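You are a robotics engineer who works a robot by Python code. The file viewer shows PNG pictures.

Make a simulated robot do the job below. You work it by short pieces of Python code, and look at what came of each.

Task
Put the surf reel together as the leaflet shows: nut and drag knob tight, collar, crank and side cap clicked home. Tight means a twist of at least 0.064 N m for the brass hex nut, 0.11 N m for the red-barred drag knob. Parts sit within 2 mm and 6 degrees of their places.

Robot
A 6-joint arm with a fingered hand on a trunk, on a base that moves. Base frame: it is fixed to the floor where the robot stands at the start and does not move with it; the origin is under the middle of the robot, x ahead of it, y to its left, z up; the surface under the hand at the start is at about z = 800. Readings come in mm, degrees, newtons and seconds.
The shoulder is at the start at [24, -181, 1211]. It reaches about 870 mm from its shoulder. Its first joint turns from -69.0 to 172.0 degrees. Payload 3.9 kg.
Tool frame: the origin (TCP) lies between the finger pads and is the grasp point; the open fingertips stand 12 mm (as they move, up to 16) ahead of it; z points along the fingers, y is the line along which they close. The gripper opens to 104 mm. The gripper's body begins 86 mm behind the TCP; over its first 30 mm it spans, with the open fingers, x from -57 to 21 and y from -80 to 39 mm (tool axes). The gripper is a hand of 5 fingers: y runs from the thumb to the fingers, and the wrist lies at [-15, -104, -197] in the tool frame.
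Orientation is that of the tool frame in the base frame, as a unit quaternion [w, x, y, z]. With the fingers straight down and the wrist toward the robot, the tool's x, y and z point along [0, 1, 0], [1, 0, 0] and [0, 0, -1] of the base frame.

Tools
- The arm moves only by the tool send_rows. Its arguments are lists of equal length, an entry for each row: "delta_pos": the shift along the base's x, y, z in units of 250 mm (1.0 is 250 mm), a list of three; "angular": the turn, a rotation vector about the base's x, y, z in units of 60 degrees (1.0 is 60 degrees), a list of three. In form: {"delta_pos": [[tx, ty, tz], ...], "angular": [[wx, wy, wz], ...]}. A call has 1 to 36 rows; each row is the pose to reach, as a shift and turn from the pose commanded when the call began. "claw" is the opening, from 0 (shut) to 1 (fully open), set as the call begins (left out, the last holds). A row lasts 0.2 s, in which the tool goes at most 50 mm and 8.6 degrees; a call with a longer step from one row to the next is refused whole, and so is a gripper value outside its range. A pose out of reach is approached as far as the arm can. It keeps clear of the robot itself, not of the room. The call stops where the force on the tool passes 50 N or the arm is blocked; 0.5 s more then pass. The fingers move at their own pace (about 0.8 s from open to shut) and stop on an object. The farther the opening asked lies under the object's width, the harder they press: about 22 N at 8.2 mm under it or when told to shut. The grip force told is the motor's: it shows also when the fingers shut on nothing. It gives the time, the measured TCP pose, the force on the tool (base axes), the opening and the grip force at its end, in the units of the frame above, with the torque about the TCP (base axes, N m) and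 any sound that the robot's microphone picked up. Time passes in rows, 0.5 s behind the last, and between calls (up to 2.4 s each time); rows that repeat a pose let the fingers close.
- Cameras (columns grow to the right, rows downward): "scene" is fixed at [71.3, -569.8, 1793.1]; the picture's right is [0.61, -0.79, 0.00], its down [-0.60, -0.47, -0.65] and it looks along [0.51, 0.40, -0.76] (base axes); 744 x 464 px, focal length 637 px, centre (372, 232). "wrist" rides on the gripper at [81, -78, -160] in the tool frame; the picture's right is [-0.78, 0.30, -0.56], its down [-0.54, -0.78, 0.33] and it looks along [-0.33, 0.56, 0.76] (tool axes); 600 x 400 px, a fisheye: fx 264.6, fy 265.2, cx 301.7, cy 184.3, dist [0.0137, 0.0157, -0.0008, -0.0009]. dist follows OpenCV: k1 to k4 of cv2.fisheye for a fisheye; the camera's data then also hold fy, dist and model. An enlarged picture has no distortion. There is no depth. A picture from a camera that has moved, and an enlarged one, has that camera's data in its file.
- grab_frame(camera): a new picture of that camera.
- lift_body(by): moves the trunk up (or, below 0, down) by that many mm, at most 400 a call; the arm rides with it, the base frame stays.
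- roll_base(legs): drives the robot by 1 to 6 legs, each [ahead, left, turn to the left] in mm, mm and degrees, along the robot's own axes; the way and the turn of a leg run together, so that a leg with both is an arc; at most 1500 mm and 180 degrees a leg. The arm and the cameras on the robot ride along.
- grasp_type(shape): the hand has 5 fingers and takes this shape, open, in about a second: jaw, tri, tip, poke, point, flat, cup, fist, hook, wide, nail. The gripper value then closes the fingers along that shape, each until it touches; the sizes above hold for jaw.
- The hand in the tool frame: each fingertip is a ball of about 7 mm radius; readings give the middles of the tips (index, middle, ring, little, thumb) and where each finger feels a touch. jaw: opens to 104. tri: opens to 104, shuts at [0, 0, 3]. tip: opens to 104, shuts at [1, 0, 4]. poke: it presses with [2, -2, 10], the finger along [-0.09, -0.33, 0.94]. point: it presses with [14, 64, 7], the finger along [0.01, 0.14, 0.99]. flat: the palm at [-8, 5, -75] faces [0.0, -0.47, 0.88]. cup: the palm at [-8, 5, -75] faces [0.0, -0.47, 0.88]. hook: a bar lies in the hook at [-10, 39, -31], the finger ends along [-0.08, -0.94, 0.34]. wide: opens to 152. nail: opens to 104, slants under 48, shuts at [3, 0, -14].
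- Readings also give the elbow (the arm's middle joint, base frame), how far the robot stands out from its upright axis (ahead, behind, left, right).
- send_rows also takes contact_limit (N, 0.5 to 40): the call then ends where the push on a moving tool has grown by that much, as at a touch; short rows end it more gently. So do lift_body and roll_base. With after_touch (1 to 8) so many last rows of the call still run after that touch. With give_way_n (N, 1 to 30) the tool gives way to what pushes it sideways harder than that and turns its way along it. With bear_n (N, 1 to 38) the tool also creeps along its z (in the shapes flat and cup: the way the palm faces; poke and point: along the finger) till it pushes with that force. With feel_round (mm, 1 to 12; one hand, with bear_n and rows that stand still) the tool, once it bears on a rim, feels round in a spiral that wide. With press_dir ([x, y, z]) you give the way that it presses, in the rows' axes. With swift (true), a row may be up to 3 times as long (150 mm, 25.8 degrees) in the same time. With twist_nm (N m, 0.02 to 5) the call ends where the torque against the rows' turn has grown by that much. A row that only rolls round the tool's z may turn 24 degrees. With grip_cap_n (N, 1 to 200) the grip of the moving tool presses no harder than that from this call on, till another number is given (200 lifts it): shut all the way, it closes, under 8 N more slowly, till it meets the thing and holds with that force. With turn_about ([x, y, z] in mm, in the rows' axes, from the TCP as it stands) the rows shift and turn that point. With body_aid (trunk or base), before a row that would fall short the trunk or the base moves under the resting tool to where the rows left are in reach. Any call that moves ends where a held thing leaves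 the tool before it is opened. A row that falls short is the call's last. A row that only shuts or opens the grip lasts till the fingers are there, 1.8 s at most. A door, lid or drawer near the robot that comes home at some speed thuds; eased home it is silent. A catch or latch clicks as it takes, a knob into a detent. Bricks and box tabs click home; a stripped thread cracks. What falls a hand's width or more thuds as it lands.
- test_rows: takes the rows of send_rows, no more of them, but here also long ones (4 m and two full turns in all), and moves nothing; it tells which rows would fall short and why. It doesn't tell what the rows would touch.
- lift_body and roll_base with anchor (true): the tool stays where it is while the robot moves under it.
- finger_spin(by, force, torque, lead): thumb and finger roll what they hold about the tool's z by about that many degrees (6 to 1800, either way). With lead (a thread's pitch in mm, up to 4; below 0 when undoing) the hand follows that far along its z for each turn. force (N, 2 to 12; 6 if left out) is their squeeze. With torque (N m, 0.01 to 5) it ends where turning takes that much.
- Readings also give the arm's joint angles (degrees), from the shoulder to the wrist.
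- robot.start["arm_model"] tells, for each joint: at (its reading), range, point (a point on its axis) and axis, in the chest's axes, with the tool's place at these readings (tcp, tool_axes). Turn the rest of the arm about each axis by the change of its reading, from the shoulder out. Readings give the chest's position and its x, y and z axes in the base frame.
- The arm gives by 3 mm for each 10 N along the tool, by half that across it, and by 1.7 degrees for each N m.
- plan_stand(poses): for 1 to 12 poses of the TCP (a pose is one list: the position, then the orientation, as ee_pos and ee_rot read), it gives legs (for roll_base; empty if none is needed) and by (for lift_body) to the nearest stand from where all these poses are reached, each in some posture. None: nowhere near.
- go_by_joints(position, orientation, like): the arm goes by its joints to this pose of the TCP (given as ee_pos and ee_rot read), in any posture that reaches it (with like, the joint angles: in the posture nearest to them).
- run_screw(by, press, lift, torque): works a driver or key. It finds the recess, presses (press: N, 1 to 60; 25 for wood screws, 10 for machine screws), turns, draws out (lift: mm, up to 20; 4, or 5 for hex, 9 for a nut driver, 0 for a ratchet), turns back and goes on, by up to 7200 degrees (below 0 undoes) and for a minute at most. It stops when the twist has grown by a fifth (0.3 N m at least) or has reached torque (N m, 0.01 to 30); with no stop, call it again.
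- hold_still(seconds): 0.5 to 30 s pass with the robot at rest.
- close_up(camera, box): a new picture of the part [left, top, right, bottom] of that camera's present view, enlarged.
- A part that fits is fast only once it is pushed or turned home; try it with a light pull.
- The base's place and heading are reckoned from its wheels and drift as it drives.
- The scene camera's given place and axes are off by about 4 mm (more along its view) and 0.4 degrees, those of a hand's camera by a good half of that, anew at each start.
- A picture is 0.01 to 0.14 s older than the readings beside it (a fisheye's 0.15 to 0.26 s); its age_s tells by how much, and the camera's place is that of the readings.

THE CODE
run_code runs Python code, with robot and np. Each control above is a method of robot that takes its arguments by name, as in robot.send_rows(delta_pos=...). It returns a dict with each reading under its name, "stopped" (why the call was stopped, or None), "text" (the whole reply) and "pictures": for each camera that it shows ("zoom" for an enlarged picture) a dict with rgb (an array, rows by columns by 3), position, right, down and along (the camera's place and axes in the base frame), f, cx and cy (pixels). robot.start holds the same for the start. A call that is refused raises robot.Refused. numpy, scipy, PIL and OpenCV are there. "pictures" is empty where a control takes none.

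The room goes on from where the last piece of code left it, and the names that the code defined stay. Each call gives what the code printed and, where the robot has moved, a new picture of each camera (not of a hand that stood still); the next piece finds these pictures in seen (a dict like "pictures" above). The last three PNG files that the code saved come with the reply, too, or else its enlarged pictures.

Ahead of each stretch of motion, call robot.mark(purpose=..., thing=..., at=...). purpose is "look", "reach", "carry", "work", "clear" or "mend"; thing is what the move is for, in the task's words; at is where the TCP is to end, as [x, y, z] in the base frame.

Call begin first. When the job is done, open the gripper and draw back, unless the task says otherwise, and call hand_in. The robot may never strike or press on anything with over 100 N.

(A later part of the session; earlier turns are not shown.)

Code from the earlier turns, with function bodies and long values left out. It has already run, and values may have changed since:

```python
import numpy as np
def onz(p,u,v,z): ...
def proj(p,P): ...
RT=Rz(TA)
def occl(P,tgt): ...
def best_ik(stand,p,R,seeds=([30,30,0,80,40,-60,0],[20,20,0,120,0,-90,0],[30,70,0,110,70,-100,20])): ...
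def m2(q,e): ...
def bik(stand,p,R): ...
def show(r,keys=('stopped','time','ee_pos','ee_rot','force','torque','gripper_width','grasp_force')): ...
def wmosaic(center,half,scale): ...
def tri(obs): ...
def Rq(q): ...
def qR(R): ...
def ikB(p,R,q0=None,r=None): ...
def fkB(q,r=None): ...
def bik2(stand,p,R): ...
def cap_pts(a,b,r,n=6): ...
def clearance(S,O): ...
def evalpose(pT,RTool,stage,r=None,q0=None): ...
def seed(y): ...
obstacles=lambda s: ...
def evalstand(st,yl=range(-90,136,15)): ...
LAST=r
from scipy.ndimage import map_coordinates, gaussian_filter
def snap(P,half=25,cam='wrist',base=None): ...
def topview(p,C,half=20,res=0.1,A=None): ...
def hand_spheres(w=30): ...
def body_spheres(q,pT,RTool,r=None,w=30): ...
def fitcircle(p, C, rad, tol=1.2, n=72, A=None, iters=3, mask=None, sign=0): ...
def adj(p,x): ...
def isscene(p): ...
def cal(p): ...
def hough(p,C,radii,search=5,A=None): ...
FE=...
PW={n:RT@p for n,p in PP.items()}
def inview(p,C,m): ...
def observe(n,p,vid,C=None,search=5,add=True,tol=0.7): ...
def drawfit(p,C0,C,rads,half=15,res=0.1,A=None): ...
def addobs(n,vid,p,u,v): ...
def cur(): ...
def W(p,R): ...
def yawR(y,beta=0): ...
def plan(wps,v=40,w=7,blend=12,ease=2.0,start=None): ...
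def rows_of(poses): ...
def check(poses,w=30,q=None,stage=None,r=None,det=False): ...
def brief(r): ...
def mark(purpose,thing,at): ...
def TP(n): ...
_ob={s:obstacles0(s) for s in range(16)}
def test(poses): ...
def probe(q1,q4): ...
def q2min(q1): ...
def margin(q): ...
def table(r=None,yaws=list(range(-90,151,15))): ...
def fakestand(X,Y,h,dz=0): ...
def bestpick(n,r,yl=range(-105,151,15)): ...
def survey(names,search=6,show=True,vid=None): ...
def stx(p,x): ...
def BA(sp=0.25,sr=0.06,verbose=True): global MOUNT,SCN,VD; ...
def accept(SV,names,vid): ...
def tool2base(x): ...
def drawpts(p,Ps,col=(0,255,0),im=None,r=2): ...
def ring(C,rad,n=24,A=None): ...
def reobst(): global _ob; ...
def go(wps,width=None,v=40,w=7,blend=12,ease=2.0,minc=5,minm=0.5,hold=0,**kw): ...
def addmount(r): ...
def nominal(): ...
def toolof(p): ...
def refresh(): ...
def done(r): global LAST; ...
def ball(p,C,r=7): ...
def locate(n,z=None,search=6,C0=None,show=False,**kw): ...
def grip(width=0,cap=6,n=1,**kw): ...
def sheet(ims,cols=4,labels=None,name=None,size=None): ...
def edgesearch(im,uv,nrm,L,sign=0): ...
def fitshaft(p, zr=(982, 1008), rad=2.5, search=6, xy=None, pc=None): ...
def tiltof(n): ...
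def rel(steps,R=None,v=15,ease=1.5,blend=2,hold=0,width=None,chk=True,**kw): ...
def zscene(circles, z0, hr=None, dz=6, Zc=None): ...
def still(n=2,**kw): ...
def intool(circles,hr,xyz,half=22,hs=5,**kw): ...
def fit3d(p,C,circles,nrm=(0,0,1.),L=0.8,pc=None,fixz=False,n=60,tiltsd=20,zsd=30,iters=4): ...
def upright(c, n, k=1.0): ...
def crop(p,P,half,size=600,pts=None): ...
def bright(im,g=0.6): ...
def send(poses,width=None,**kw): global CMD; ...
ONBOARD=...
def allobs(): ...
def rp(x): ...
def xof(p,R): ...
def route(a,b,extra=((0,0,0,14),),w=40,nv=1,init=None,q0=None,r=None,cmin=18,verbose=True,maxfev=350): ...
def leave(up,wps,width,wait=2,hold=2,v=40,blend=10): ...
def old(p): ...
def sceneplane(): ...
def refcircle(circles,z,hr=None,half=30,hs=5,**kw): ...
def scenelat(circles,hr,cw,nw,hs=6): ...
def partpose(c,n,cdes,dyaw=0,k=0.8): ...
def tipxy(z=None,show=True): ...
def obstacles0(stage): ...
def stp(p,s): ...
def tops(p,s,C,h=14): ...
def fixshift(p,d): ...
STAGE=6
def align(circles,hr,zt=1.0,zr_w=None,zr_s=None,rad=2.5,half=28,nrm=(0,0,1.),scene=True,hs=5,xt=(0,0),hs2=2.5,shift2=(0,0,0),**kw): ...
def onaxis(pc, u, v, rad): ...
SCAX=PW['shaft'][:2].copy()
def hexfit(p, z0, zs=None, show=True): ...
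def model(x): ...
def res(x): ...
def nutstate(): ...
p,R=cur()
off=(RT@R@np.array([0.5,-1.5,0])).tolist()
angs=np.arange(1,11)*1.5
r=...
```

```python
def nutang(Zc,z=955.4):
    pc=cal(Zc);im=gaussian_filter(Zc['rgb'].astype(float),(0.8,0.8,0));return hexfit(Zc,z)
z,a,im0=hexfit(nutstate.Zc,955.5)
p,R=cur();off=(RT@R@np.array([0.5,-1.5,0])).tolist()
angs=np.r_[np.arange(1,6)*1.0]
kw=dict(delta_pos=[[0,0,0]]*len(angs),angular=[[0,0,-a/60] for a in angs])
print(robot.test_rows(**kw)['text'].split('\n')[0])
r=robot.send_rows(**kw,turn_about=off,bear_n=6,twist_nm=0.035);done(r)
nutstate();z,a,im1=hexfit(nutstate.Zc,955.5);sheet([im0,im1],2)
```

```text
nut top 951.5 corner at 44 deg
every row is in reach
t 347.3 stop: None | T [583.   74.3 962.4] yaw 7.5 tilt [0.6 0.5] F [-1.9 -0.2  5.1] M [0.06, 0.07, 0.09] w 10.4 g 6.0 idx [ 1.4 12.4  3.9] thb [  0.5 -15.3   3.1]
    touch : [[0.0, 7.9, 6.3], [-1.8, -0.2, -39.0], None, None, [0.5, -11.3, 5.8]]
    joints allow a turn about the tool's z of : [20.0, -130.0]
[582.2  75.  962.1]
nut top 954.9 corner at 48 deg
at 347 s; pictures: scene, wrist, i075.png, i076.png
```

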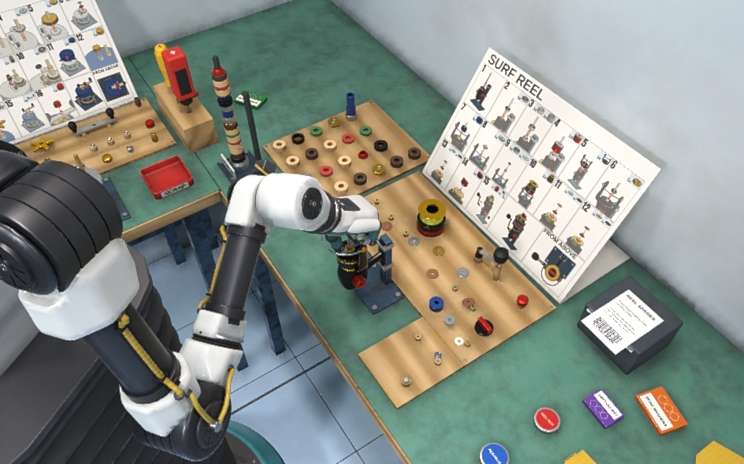

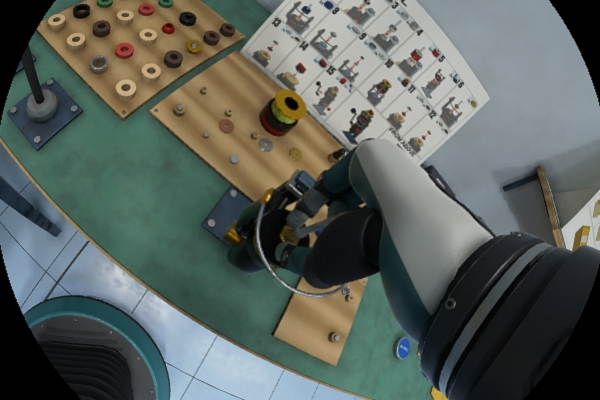

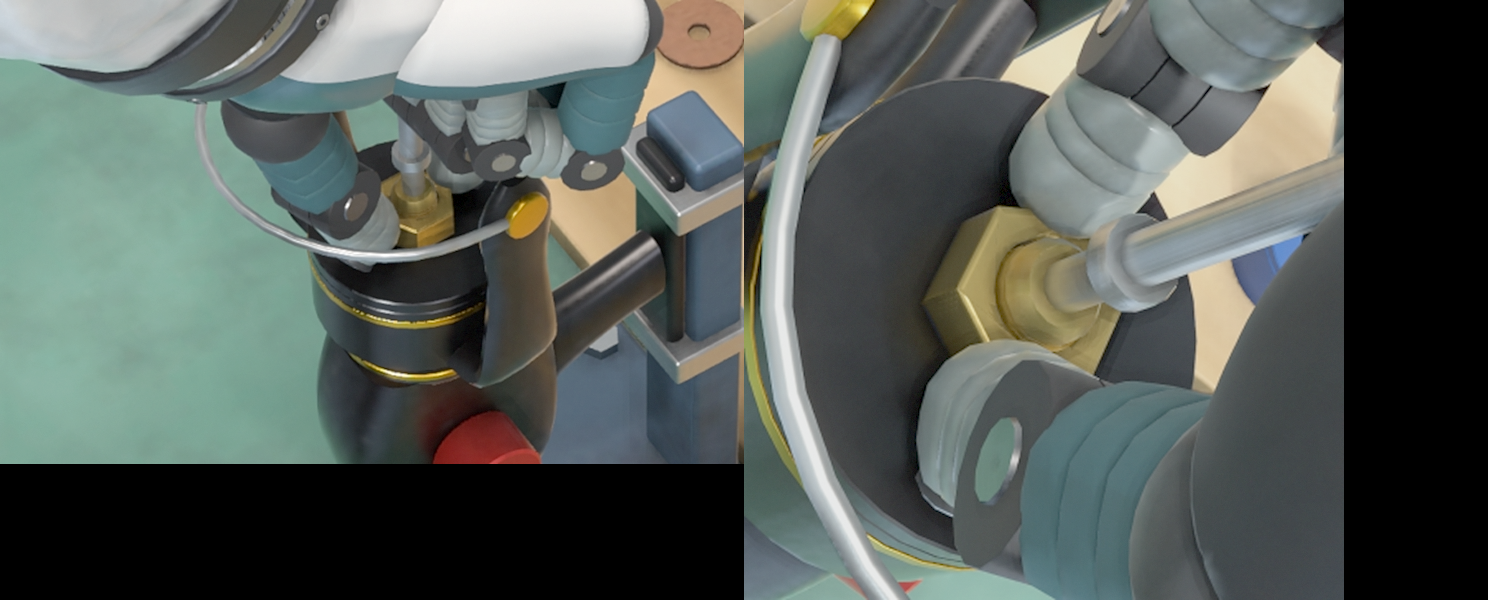

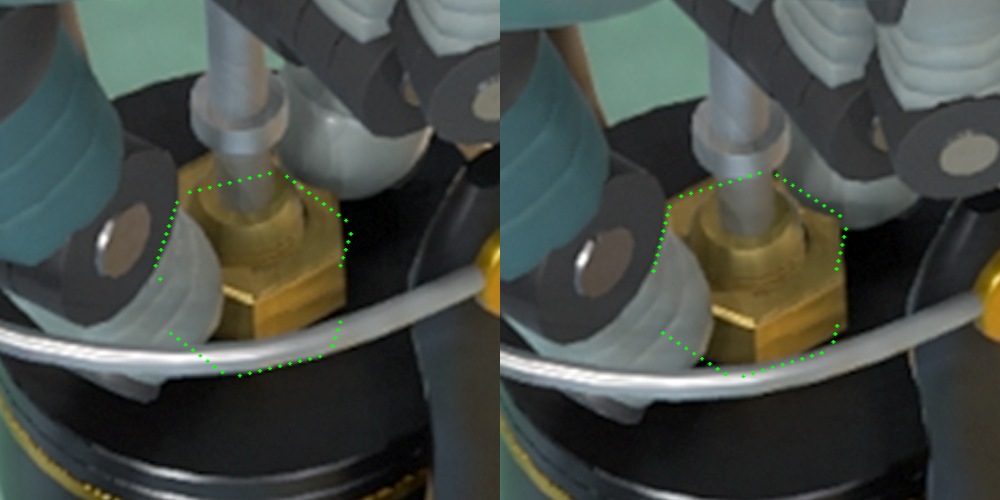

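```python
pcs=cal(nutstate.Zc)
for uv in [(510,228),(521,219),(531,212),(526,215)]:
    P=RT.T@(onz(pcs,*uv,989)-np.r_[SCAX,989]);print(uv,P.round(1),np.degrees(np.arctan2(P[1],P[0])).round(1))
print(np.array(LAST['joint angles']))
for a in (3,5,7):print(robot.test_rows(delta_pos=[[0,0,0]],angular=[[0,0,-a/60]])['text'].split('\n')[0])
print(ONBOARD,FE,{k:TP(k).round(1) for k in PW})
```

```text
(510, 228) [ -0.2 -40.9   0. ] -90.3
(521, 219) [  2.9 -40.1   0. ] -85.8
(531, 212) [  5.7 -39.6   0. ] -81.8
(526, 215) [  4.4 -39.7   0. ] -83.7
[ -7.2  10.4   0.  126.4  -8.1 -86.1  29.7]
every row is in reach
every row is in reach
every row is in reach
{'spool': [array([808., 136., 830.,  31.]), array([808., 136., 838.,  31.])], 'crank': [array([834.,  16., 815.,   9.]), array([834. ,  16. , 826.5,   9. ]), array([834.,  16., 838.,   9.]), array([834., -48., 815.,  15.]), array([834., -48., 835.,  15.]), array([834., -48., 855.,  15.]), array([834., -48., 875.,  15.]), array([834.,  16., 838.,   6.]), array([834.,   0., 841.,   6.]), array([834., -16., 844.,   6.]), array([834., -32., 847.,   6.]), array([834., -48., 850.,   6.])], 'knob': [array([ 741., -112.,  818.,   19.])]} {'bear': (9.4, 6.7), 'sleeve': (5.5, 7), 'clutch': (7.7, 12.5), 'w1': (12, 3.1), 'w2': (12, 3.1), 'w3': (12, 3.1), 'w4': (12, 3.1), 'w5': (12, 3.1), 'spool': (12.7, 27.5), 'blue': (4.7, 14), 'collar': (17.7, 5.5), 'white': (8.5, 3.1), 'rotor': (23.25, 5.4), 'nut': (5.25, 8.2)} {'shaft': array([ 582.9,   74.2, 1018.3]), 'bear': array([695.6, 250.8, 820. ]), 'sleeve': array([692.9, 181.2, 817. ]), 'pin': array([697.6, 199.4, 810. ]), 'clutch': array([696.8, 144.7, 816.9]), 'w1': array([732. , 186.5, 808. ]), 'w2': array([755.5, 123. , 808. ]), 'w4': array([739.5,  37.9, 807.6]), 'nut': array([702. ,  93.9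, 814.3]), 'w3': array([782.3,  76.3, 807.8]), 'w5': array([790.5,   8.5, 807.9]), 'w6': array([752.4, -51.1, 813.8]), 'collar': array([578.7, -73.9, 833.7]), 'blue': array([701.5, -25.6, 819.6]), 'gear': array([697.4, -65.4, 820.5]), 'cap': array([ 832.6, -106.6,  825.1]), 'rotor': array([840.4, 232.2, 831.2]), 'spool': array([807. , 136.8, 859.5]), 'hub': array([832.7,  17.4, 841.8]), 'white': array([ 691.3, -107.1,  808.1]), 'bb': array([ 642., -107.,  813.]), 'knob': array([ 738., -111.,  832.])}
at 347 s; pictures: scene, wrist
```

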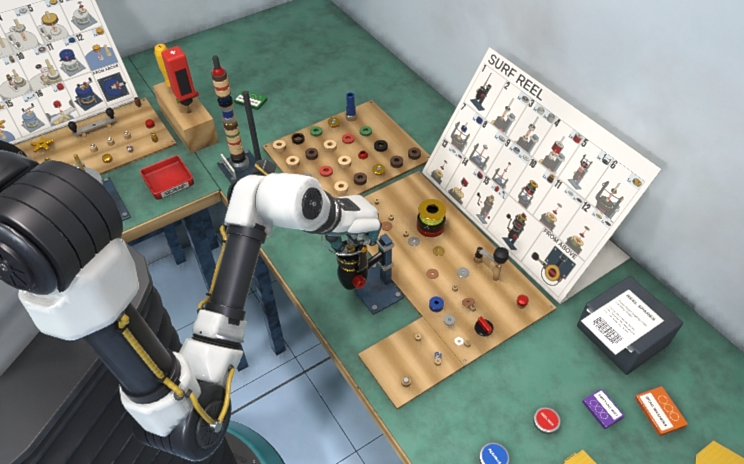

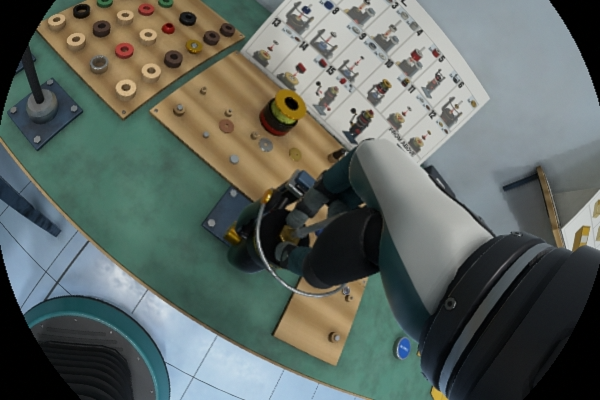

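```python
p,R=cur();mark('mend','rotor',p)
r=grip(24,6,n=1)
r=still(3,bear_n=4)
off=(RT@R@np.array([0.5,-1.5,0])).tolist()
angs=np.r_[np.arange(1,6)*1.3,6.5]
r=robot.send_rows(delta_pos=[[0,0,0]]*len(angs),angular=[[0,0,-a/60] for a in angs],turn_about=off,bear_n=4,twist_nm=0.08);done(r)
nutstate()
```

```text
t 349.6 stop: None | T [582.8  74.7 963. ] yaw 7.5 tilt [0.6 0.6] F [ 0.1 -0.1  0.3] M [0.0, -0.01, 0.01] w 25.6 g 0.1 idx [-0.5 19.   4.4] thb [ -0.2 -19.3   3.5]
    mean force : [-0.33, -0.44, 2.33]
    touch : [None, [-1.9, -1.2, -41.3], None, None, None]
    joints allow a turn about the tool's z of : [10.0, -130.0]
t 350.4 stop: None | T [583.9  74.9 962.7] yaw 7.1 tilt [0.5 0.5] F [-0.8 -0.3  6. ] M [0.02, 0.04, 0.01] w 25.7 g 0.1 idx [-0.5 19.   4.4] thb [ -0.2 -19.3   3.5]
    mean force : [-0.75, -1.06, 1.86]
    touch : [[2.5, 20.6, 12.1], [-3.1, 7.4, -31.9], None, None, [4.1, -23.6, 12.0]]
    joints allow a turn about the tool's z of : [10.0, -130.0]
t 352.1 stop: None | T [584.   74.5 962.8] yaw 1.0 tilt [0.6 0.6] F [ 0.1 -1.   3.4] M [-0.03, -0.01, 0.0] w 25.1 g 0.0 idx [-0.5 19.   4.4] thb [ -1.3 -20.3   2.4]
    touch : [[2.7, 20.7, 11.3], None, [-34.1, 1.8, -35.2], None, [3.2, -23.4, 12.3]]
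    joints allow a turn about the tool's z of : [10.0, -140.0]
[582.8  74.8 962.7]
at 352 s; pictures: scene, wrist, i077.png
```

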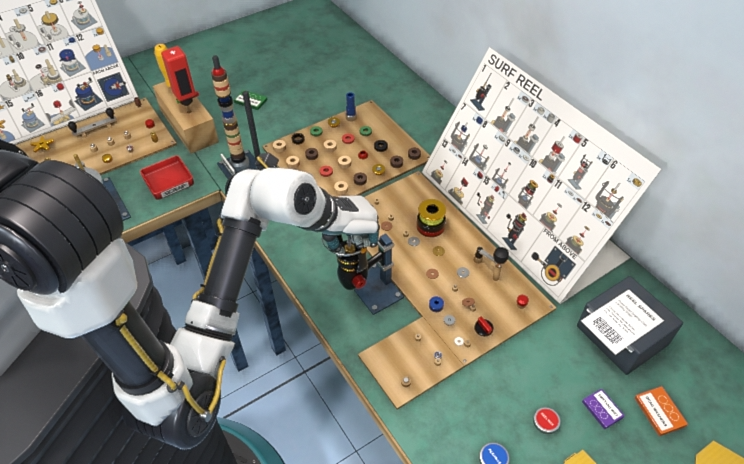

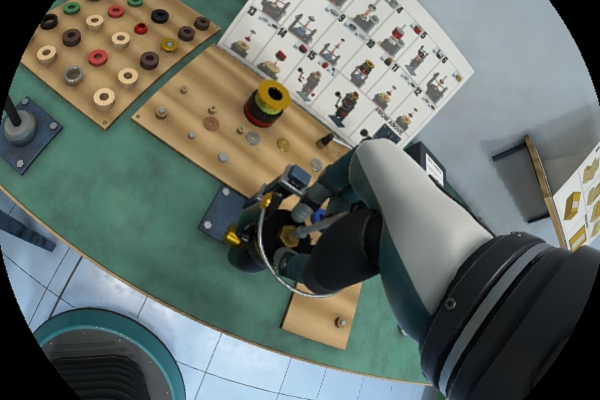

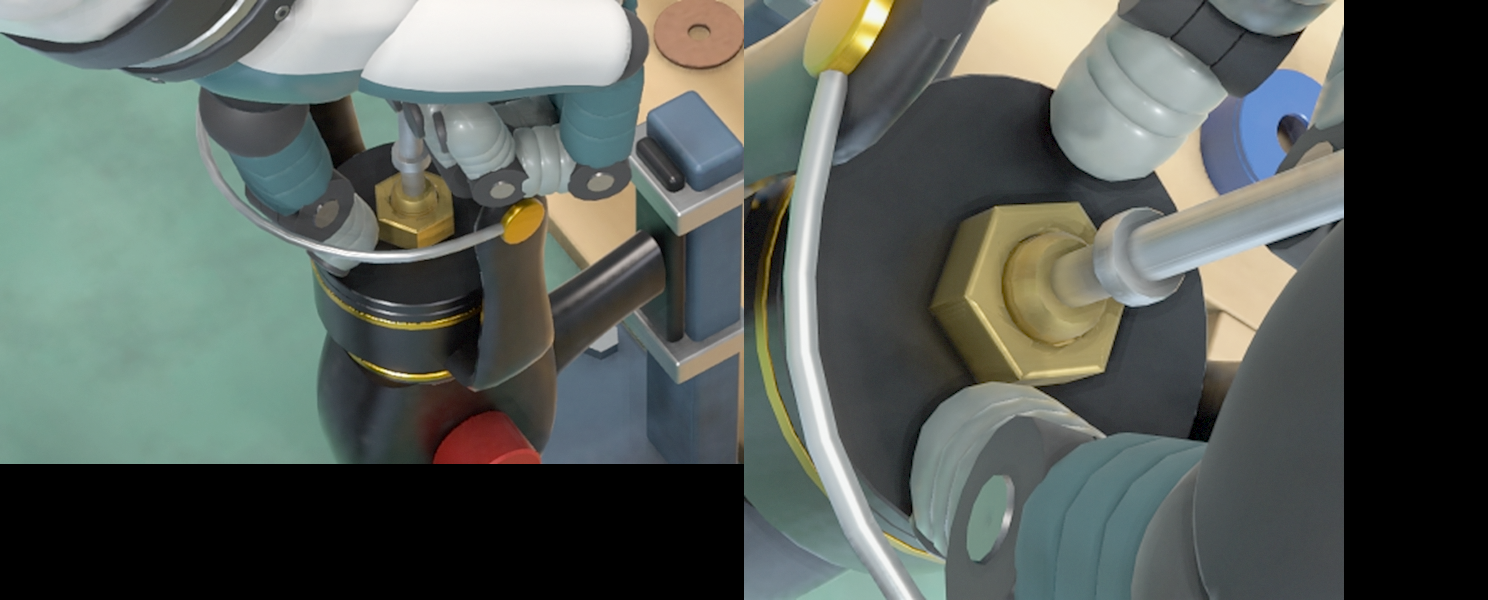

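```python
p,R=cur();off=(RT@R@np.array([0.5,-1.5,0])).tolist()
angs=np.r_[1.5,3,4.5,4.5]
kw=dict(delta_pos=[[0,0,0]]*len(angs),angular=[[0,0,-a/60] for a in angs])
print(robot.test_rows(**kw)['text'].split('\n')[0])
r=robot.send_rows(**kw,turn_about=off,bear_n=4,twist_nm=0.08);done(r)
nutstate()
def rotoryaw(Zc=None,show=False):
    Zc=Zc or snap(RT@np.array([582.9,74.2,956]),30,'scene');pc=cal(Zc);im=Zc['rgb'].astype(float)
    m=(im[...,0]>150)&(im[...,0]>1.15*im[...,1])&(im[...,2]<0.35*im[...,0]);u0,v0=proj(pc,np.r_[SCAX,989]+RT@[2,-40.3,0])[0]
    yy,xx=np.mgrid[:m.shape[0],:m.shape[1]];m&=np.hypot(xx-u0,yy-v0)<48
    P=RT.T@(onz(pc,xx[m].mean()+.5,yy[m].mean()+.5,989)-np.r_[SCAX,989]);a=np.degrees(np.arctan2(P[1],P[0]))+90.3;print('rotor yaw from first setting %.1f (px %d)'%(a,m.sum()));return a
rotoryaw(nutstate.Zc)
```

```text
every row is in reach
t 353.4 stop: None | T [583.8  74.2 960.4] yaw -3.7 tilt [0.4 0.4] F [ 0.4 -0.4  3.5] M [0.07, 0.04, 0.02] w 21.8 g 2.5 idx [ 0.7 13.1  3.2] thb [  0.5 -15.8   1.9]
    touch : [[1.5, 10.6, 7.2], [-3.2, 3.7, -34.7], None, None, [2.2, -13.7, 7.5]]
    joints allow a turn about the tool's z of : [0.0, -140.0]
[582.6  75.  961.6]
rotor yaw from first setting 0.6 (px 679)
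at 353 s; pictures: scene, wrist, i078.png
```

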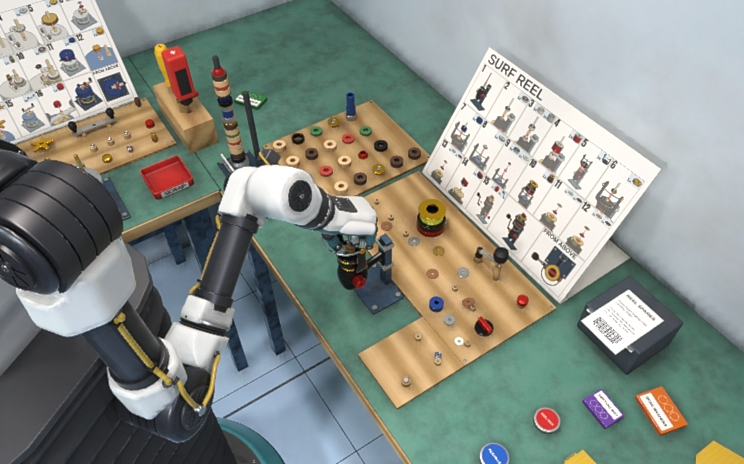

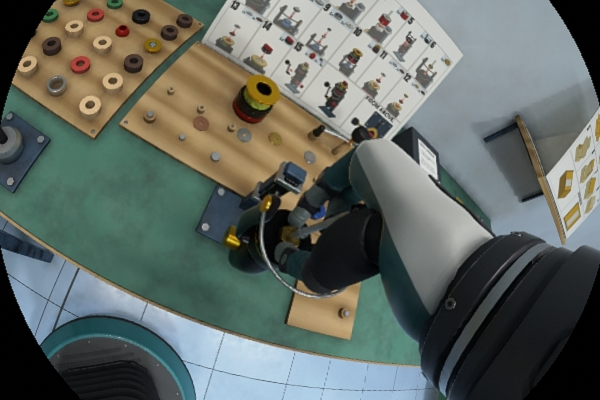

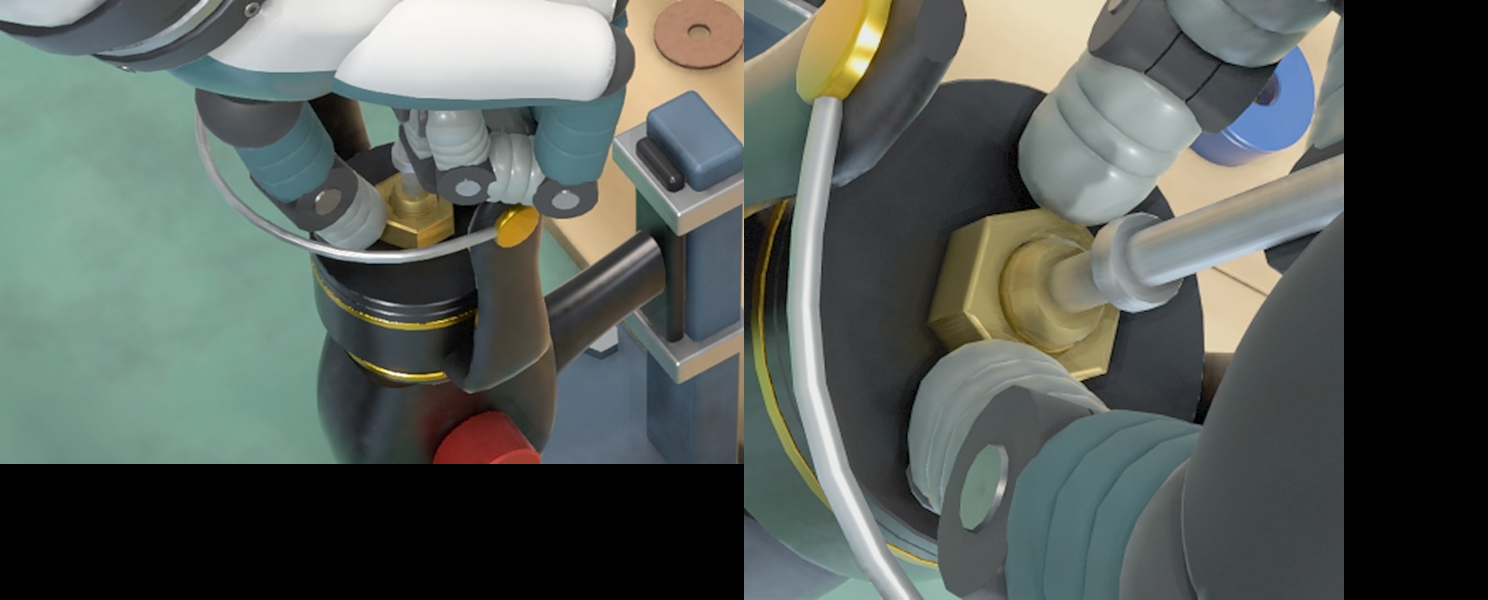

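```python
p,R=cur()
up=W([p[0]+0.3,p[1]-1.2,1034],yawR(4))
B_=W([700,-24,862],yawR(58))
wps=route(up,B_,w=40,nv=1)
ps=plan([up]+wps,v=40,blend=10,ease=2.5)
for x in ps:print(x[0].round(),end=' ')
print();print(test(ps))
```

```text
route [[613.0, 48.0, 1056.0, 4.0]] len 430 pen 0 margin 10 clear 18 q2max 54
[583.  75. 969.] [583.  75. 992.] [ 584.   73. 1027.] [ 603.   56. 1049.] [ 619.   42. 1042.] [ 629.   34. 1019.] [640.  25. 996.] [650.  17. 972.] [661.   8. 949.] [671.  -1. 926.] [682.  -9. 902.] [692. -17. 880.] [698. -22. 866.] [700. -24. 862.] 
every row is in reach
at 353 s; pictures: scene, wrist
```

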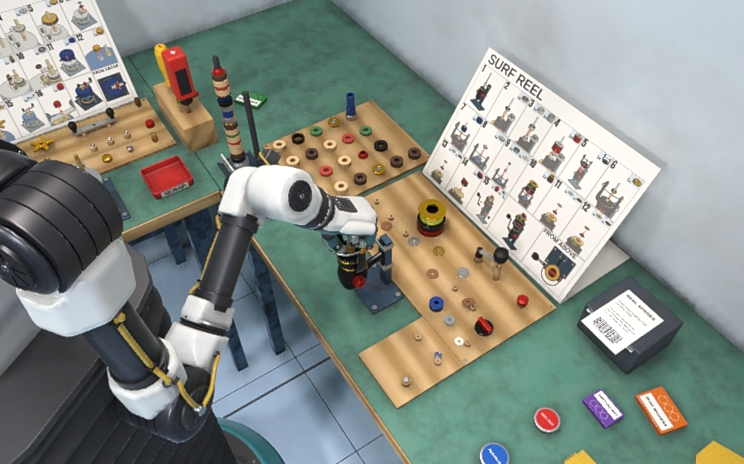

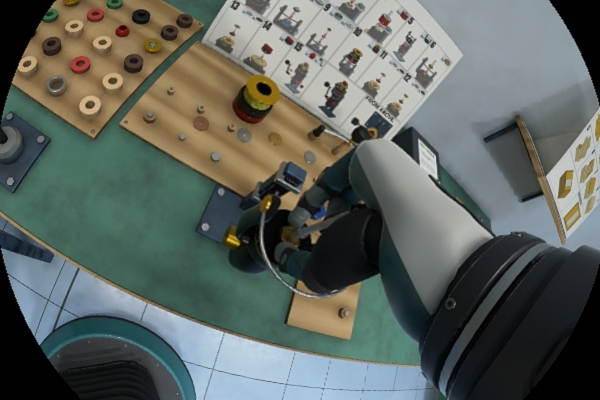

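```python
mark('reach','blue cap',[700,-24,862])
r=leave(up,wps,27,wait=2,hold=0)
r=done(robot.grasp_type(shape='tri'))
STAGE=7 if 7 in _ob else STAGE
print(STAGE,_ob.keys() if hasattr(_ob,'keys') else len(_ob))
c=locate('blue',z=820.6,show=True)
rotoryaw()
```

```text
check: rows 4 margin 4 clearance -3 ('shaft', 18) step 4 q [ -3.   8.   0. 128. -13. -94.  33.]
check: rows 12 margin 10 clearance 37 ('shaft', 21) step 16 q [ -3.  47.   0.  88.  66. -53. -32.]
t 357.6 stop: None | T [701.6 -23.8 859.7] yaw 57.8 tilt [ 0.3 -0.2] F [ 0.1  0.  -0.4] M [-0.01, -0.01, 0.0] w 28.3 g 0.0 idx [-0.5 21.4  3.9] thb [ -0.5 -20.8   2.6]
    joints allow a turn about the tool's z of : [200.0, -70.0]
    meas-CMD [ 2.2  2.9 -5.1] meas-target [ 1.6  0.2 -2.3]
t 358.5 stop: None | T [700.6 -24.7 860.8] yaw 57.8 tilt [ 0.3 -0.2] F [-0.1  0.2  0.5] M [0.0, -0.01, 0.02] w 99.9 g 0.0 idx [ 7.4 56.6  3. ] thb [  0.2 -59.1   1.5]
7 dict_keys([0, 1, 2, 3, 4, 5, 6, 7, 8, 9, 10, 11, 12, 13, 14, 15])
blue at [698.06 -27.25 820.6 ] shift [-3.46 -1.69  0.  ] r 4.54 inl 0.82
rotor yaw from first setting 0.6 (px 633)
at 359 s; pictures: scene, wrist, i079.png
```

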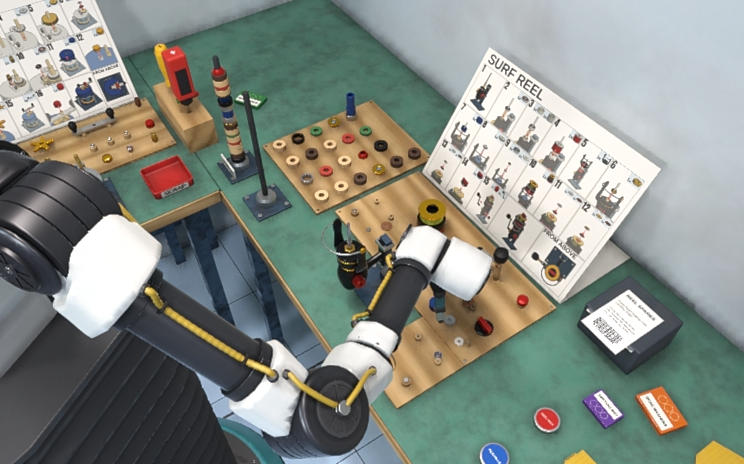

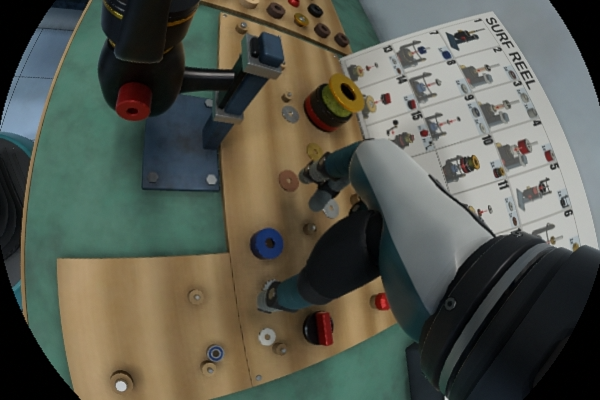

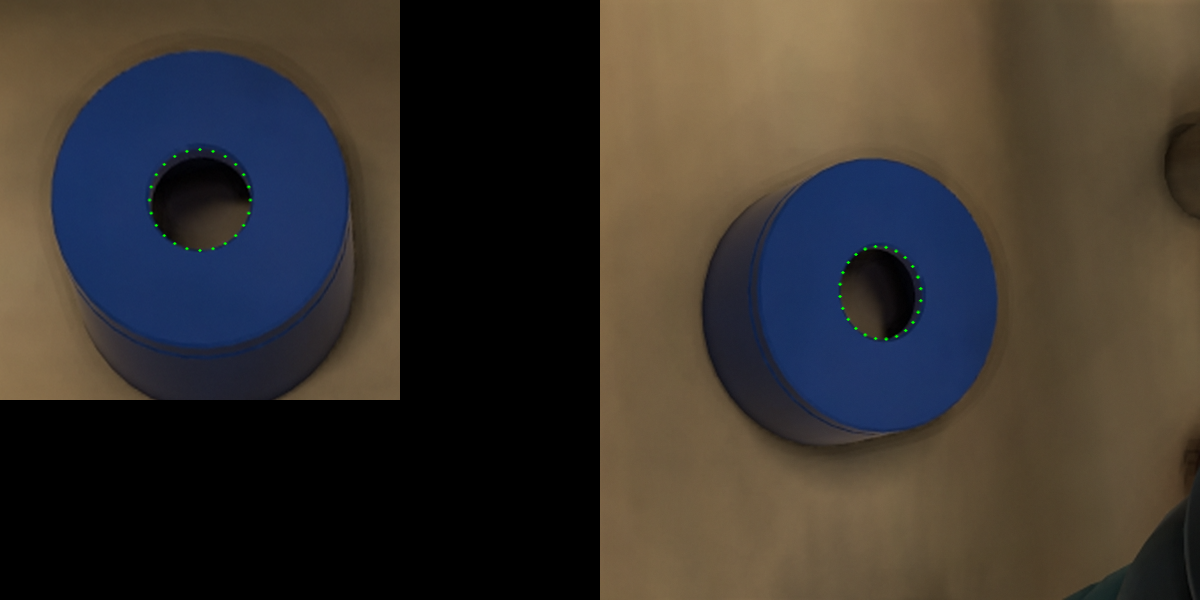

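```python
FE['blue']=(4.7,13.4)
c=np.array([698.3,-27.0,820.6]);Rg=yawR(52)
pg=c-Rg@np.array([0.5,-2.0,0]);pg[2]=823
mark('reach','blue cap',pg)
r=go([W([pg[0],pg[1],845],Rg),W(pg,Rg)],width=37,v=10,blend=4,hold=2,minc=-5,contact_limit=None) if False else go([W([pg[0],pg[1],845],Rg),W(pg,Rg)],width=37,v=10,blend=4,hold=2,minc=-5)
t=intool([(4.7,0),(13.4,0)],[4.7,13.4],[0.5,-2,2.4],zsd=0.3);sheet([bright(intool.im,0.8)])
```

```text
check: rows 8 margin 40 clearance 48 ('rotor', 7) step 2 q [ -2.  41.   0.  83.  59. -49. -30.]
t 360.3 stop: None | T [702.  -28.7 821.7] yaw 52.4 tilt [0.1 0.1] F [ 0.3  0.6 -0.3] M [0.03, -0.02, -0.01] w 36.8 g 0.1 idx [ 8.  25.9  3.4] thb [  0.5 -26.4   2.8]
    mean force : [-0.5, -0.34, 0.19]
    joints allow a turn about the tool's z of : [170.0, -60.0]
    meas-CMD [ 2.7  0.4 -5.2] meas-target [ 2.1 -2.9 -1.3]
tool [ 1.72 -1.67  2.4 ] table [698.11 -27.54 820.21] tilt [-0.1 -0.2] inl 0.68
at 360 s; pictures: scene, wrist, i080.png
```

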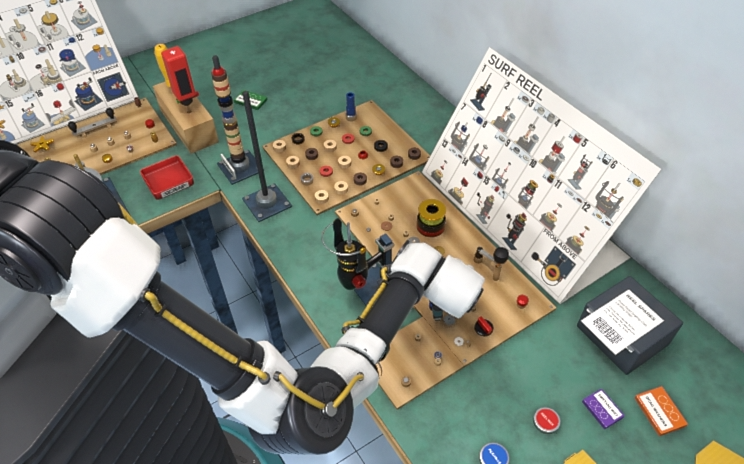

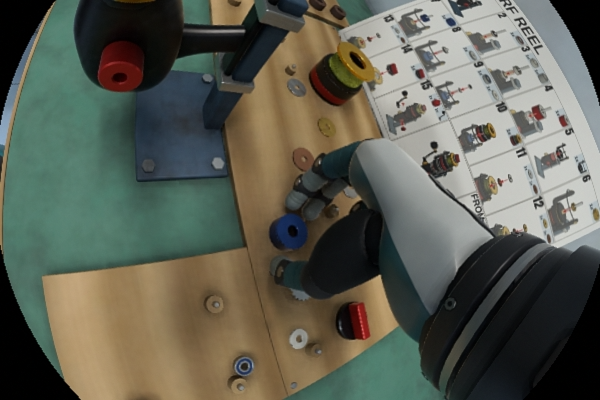

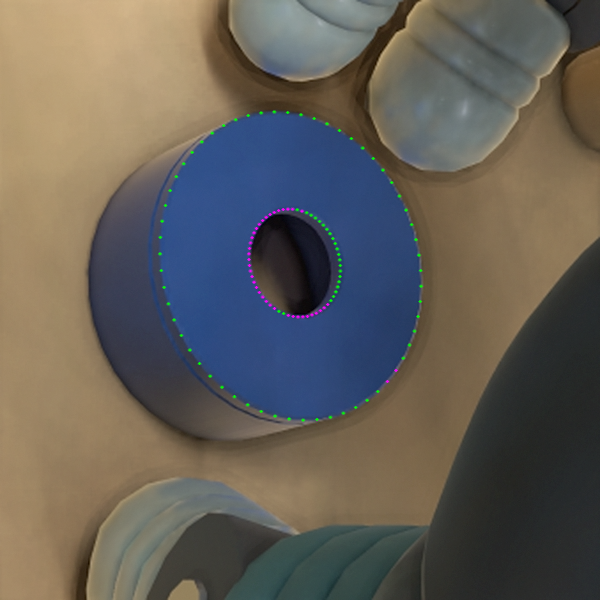

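```python
r=still(3,bear_n=2)
r=still(4,claw=0,grip_cap_n=5,bear_n=2)
print(r['fingertips'])
mark('carry','blue cap',[581,75,1035])
r=rel([[0,0,22]],v=8,hold=2)
t=intool([(4.7,0),(13.4,0)],[4.7,13.4],[0.8,-2,0],zsd=3);sheet([bright(intool.im,0.8)])
```

```text
t 361.3 stop: None | T [702.7 -27.8 820.5] yaw 52.1 tilt [ 0.2 -0. ] F [ 0.3 -0.6  1. ] M [-0.02, 0.04, -0.02] w 36.4 g 0.1 idx [ 8.  25.9  3.4] thb [  0.1 -26.7   2.9]
    mean force : [-0.15, -0.1, 0.33]
    touch : [None, None, None, None, [4.5, -29.7, 11.8]]
    joints allow a turn about the tool's z of : [170.0, -60.0]
t 363.3 stop: None | T [702.5 -27.8 820.3] yaw 52.3 tilt [ 0.1 -0. ] F [-0.2  0.2  1.3] M [-0.01, 0.02, -0.02] w 18.8 g 5.6 idx [ 9.1 17.8  4.5] thb [  0.  -16.5   3.2]
    mean force : [-0.14, -0.34, 1.67]
    touch : [[7.2, 12.5, 4.3], [-6.7, 10.9, 4.2], None, None, [2.1, -13.1, 5.1]]
    joints allow a turn about the tool's z of : [170.0, -60.0]
[[9.1, 17.8, 4.5], [-8.1, 15.6, 3.9], [-24.9, -6.4, -62.4], [-37.5, -7.2, -67.5], [0.0, -16.5, 3.2]]
t 364.8 stop: None | T [700.8 -28.1 840.6] yaw 52.3 tilt [ 0.1 -0. ] F [-0.1  0.1  0.2] M [-0.01, -0.02, 0.02] w 19.1 g 4.6 idx [ 9.1 17.8  4.5] thb [  0.  -16.5   3.2]
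    mean force : [-0.27, -0.02, -0.04]
    touch : [[7.1, 13.1, 4.3], [-5.2, 10.2, 4.2], None, None, [0.6, -11.9, 2.5]]
    joints allow a turn about the tool's z of : [180.0, -70.0]
    meas-CMD [ 1.5  0.9 -8.3] meas-target [-1.7 -0.4 -1.7]
tool [ 2.97 -1.94  0.64] table [696.71 -26.44 840.59] tilt [-0.   1.7] inl 0.59
at 365 s; pictures: scene, wrist, i081.png
```

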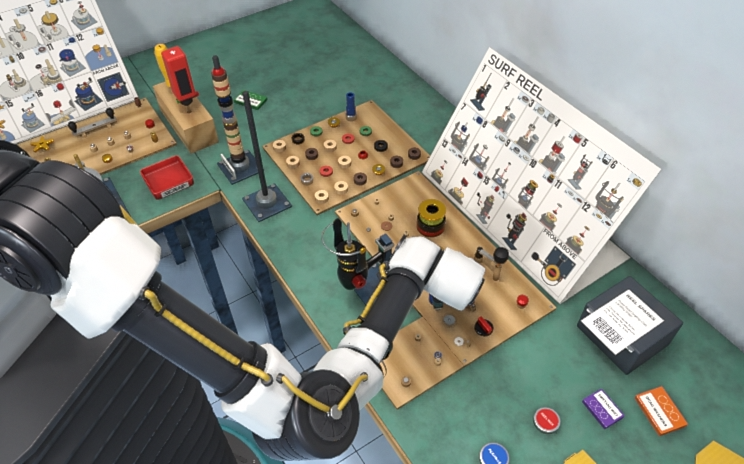

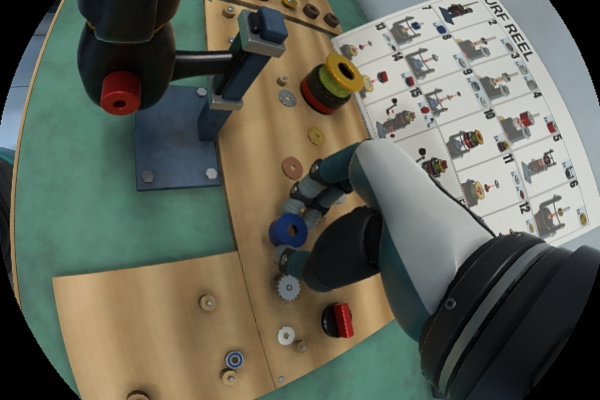

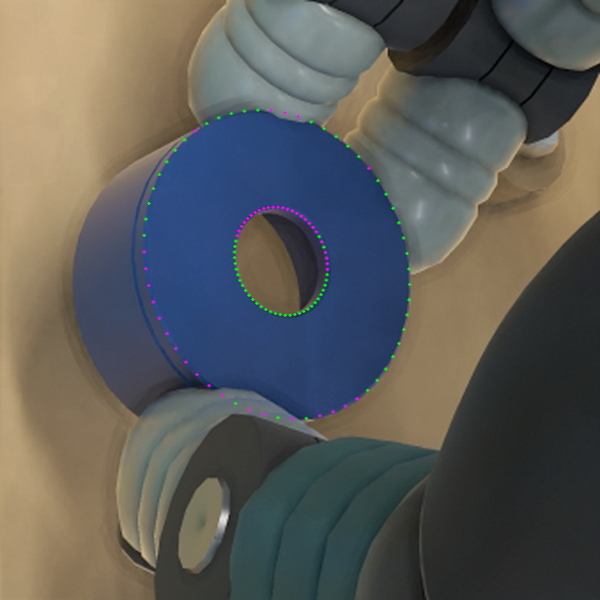

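```python
Rs=yawR(22);sh=np.array([580.3,74.5,0])
pt=sh-Rs@np.array([2.8,-2,0]);pt[2]=1040
pv=pt+[0,0,6]
wps=route(cur(),W(pv,Rs),extra=((3,-2,7,15),),w=28,nv=1)
r=go(wps+[W(pt,Rs)],hold=2,blend=10)
CB=[(4.7,0),(13.4,0)]
off=align(CB,[4.7,13.4],zt=1.0,zr_w=(985,1012),xt=(2.8,-2),zsd=0.3)
```

```text
route [[613.0, 82.0, 1069.0, 25.0]] len 409 pen 4 margin 6 clear 3 q2max 50
check: rows 12 margin 6 clearance 33 ('rotor', 24) step 14 q [ -5.  30.   0. 138.  15. -95.  31.]
t 368.2 stop: None | T [ 582.3   71.9 1040.5] yaw 22.2 tilt [-0.  -0.1] F [ 0.9  0.3 -0.4] M [-0.02, 0.03, -0.01] w 19.1 g 5.0 idx [ 9.1 17.8  4.5] thb [  0.  -16.5   3.2]
    mean force : [-0.08, 0.03, 0.11]
    touch : [[7.4, 13.3, 3.2], [-6.0, 10.2, 3.2], None, None, [0.5, -12.8, 2.5]]
    joints allow a turn about the tool's z of : [70.0, -20.0]
    meas-CMD [ 0.1  1.6 -7.1] meas-target [-0.9 -0.7  0.5]
part(wrist) [ 582.03   74.52 1040.17] tilt [1.  1.9] inl 0.68 tool [ 2.81 -1.78  1.  ]
  wrist lateral 1.17 along [0.38 0.92 0.  ] r 2.5500000000000003
  scene lateral -0.86 inl 0.87 [ 584.14   75.06 1040.17]
  part minus shaft [1.36 0.71 0.  ] shaft in robot frame [580.67  73.81]
at 368 s; pictures: scene, wrist, i082.png
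```

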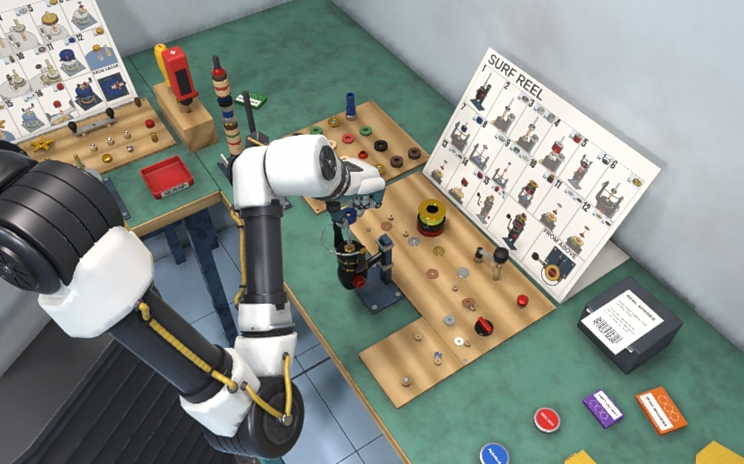

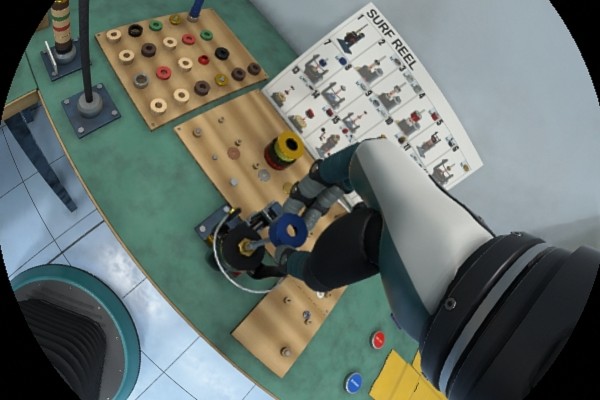

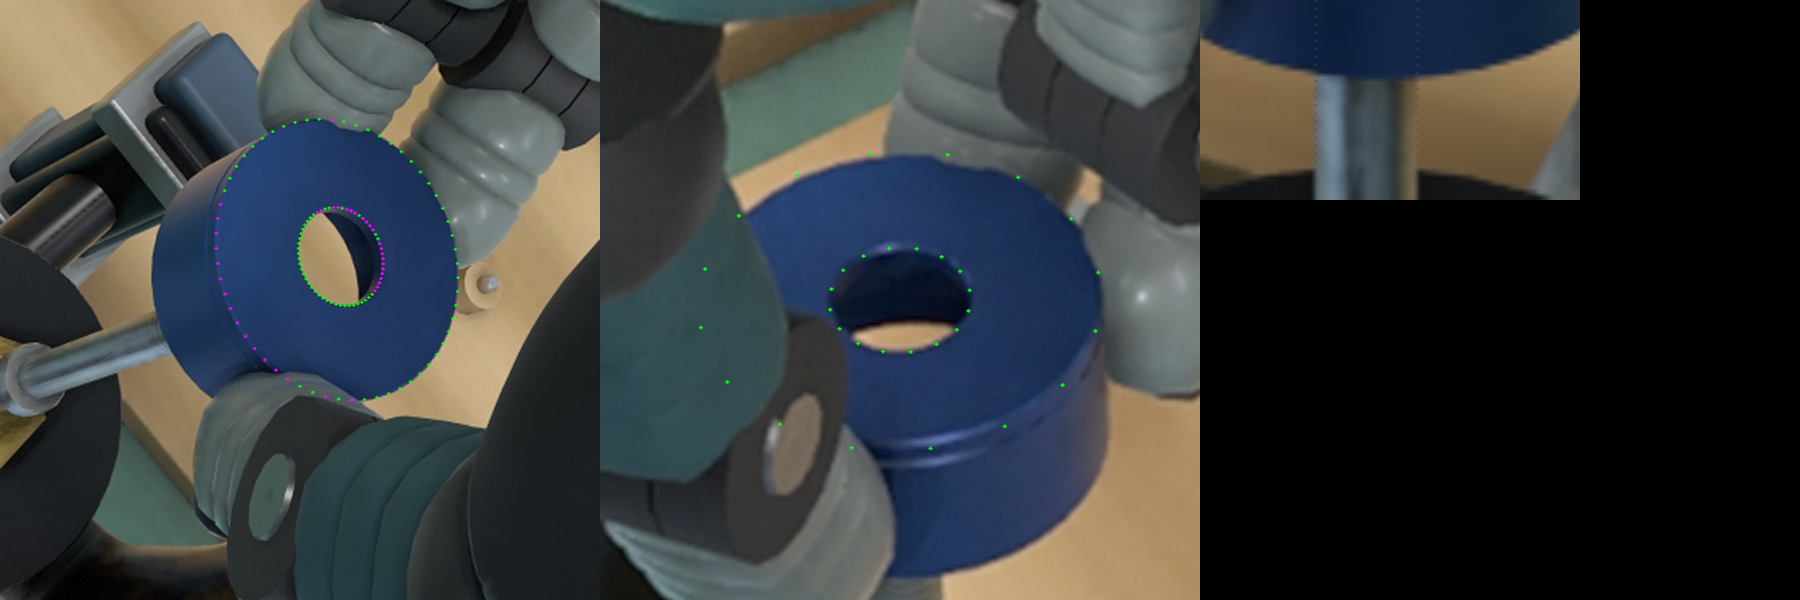

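```python
p,R=cur();c=RT.T@align.cw;n=align.nw
if abs(np.dot(n,RT@[0,0,1]))>0: pass
nT=RT.T@n if True else n
print(tiltof(n),nT)
a=partpose(c,nT,c-off*[0.6,1,0]+[0,0,-10],k=0.8);b=partpose(c,nT,np.r_[(c-off*[0.6,1,0])[:2],977.5],k=0.8)
mark('carry','blue cap',[b[0][0],b[0][1],962])
ps=plan([a,b],v=10,blend=3);ps+=[ps[-1]]*2
r=send(ps,contact_limit=3)
off=align(CB,[4.7,13.4],zt=1.0,zr_w=(990,1012),xt=(2.8,-2),zsd=0.3)
```

```text
[1.  1.9] [0.01708273 0.03285024 0.99931429]
t 371.4 stop: None | T [583.3  72.2 977.5] yaw 22.1 tilt [0.7 1.3] F [ 0.4 -0.4 -0.2] M [-0.02, -0.03, 0.02] w 14.8 g 4.7 idx [ 9.1 17.8  4.5] thb [ -0.1 -17.4   4.4]
    mean force : [0.09, 0.3, -0.26]
    touch : [[8.2, 13.8, 4.1], [-6.3, 10.6, 6.9], None, None, [2.2, -12.1, 4.5]]
    joints allow a turn about the tool's z of : [40.0, -120.0]
    meas-CMD [ 1.9  2.7 -7.5] meas-target [-0.6  0.4 -1. ]
part(wrist) [578.84  75.47 976.85] tilt [-0.4 -1.3] inl 0.72 tool [ 3.47 -1.85  1.01]
  wrist lateral 1.04 along [0.34 0.94 0.  ] r 2.6500000000000004
  scene lateral -0.13 inl 0.84 [583.24  74.93 976.85]
  part minus shaft [0.63 0.88 0.  ] shaft in robot frame [578.21  74.59]
at 371 s; pictures: scene, wrist, i083.png
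```

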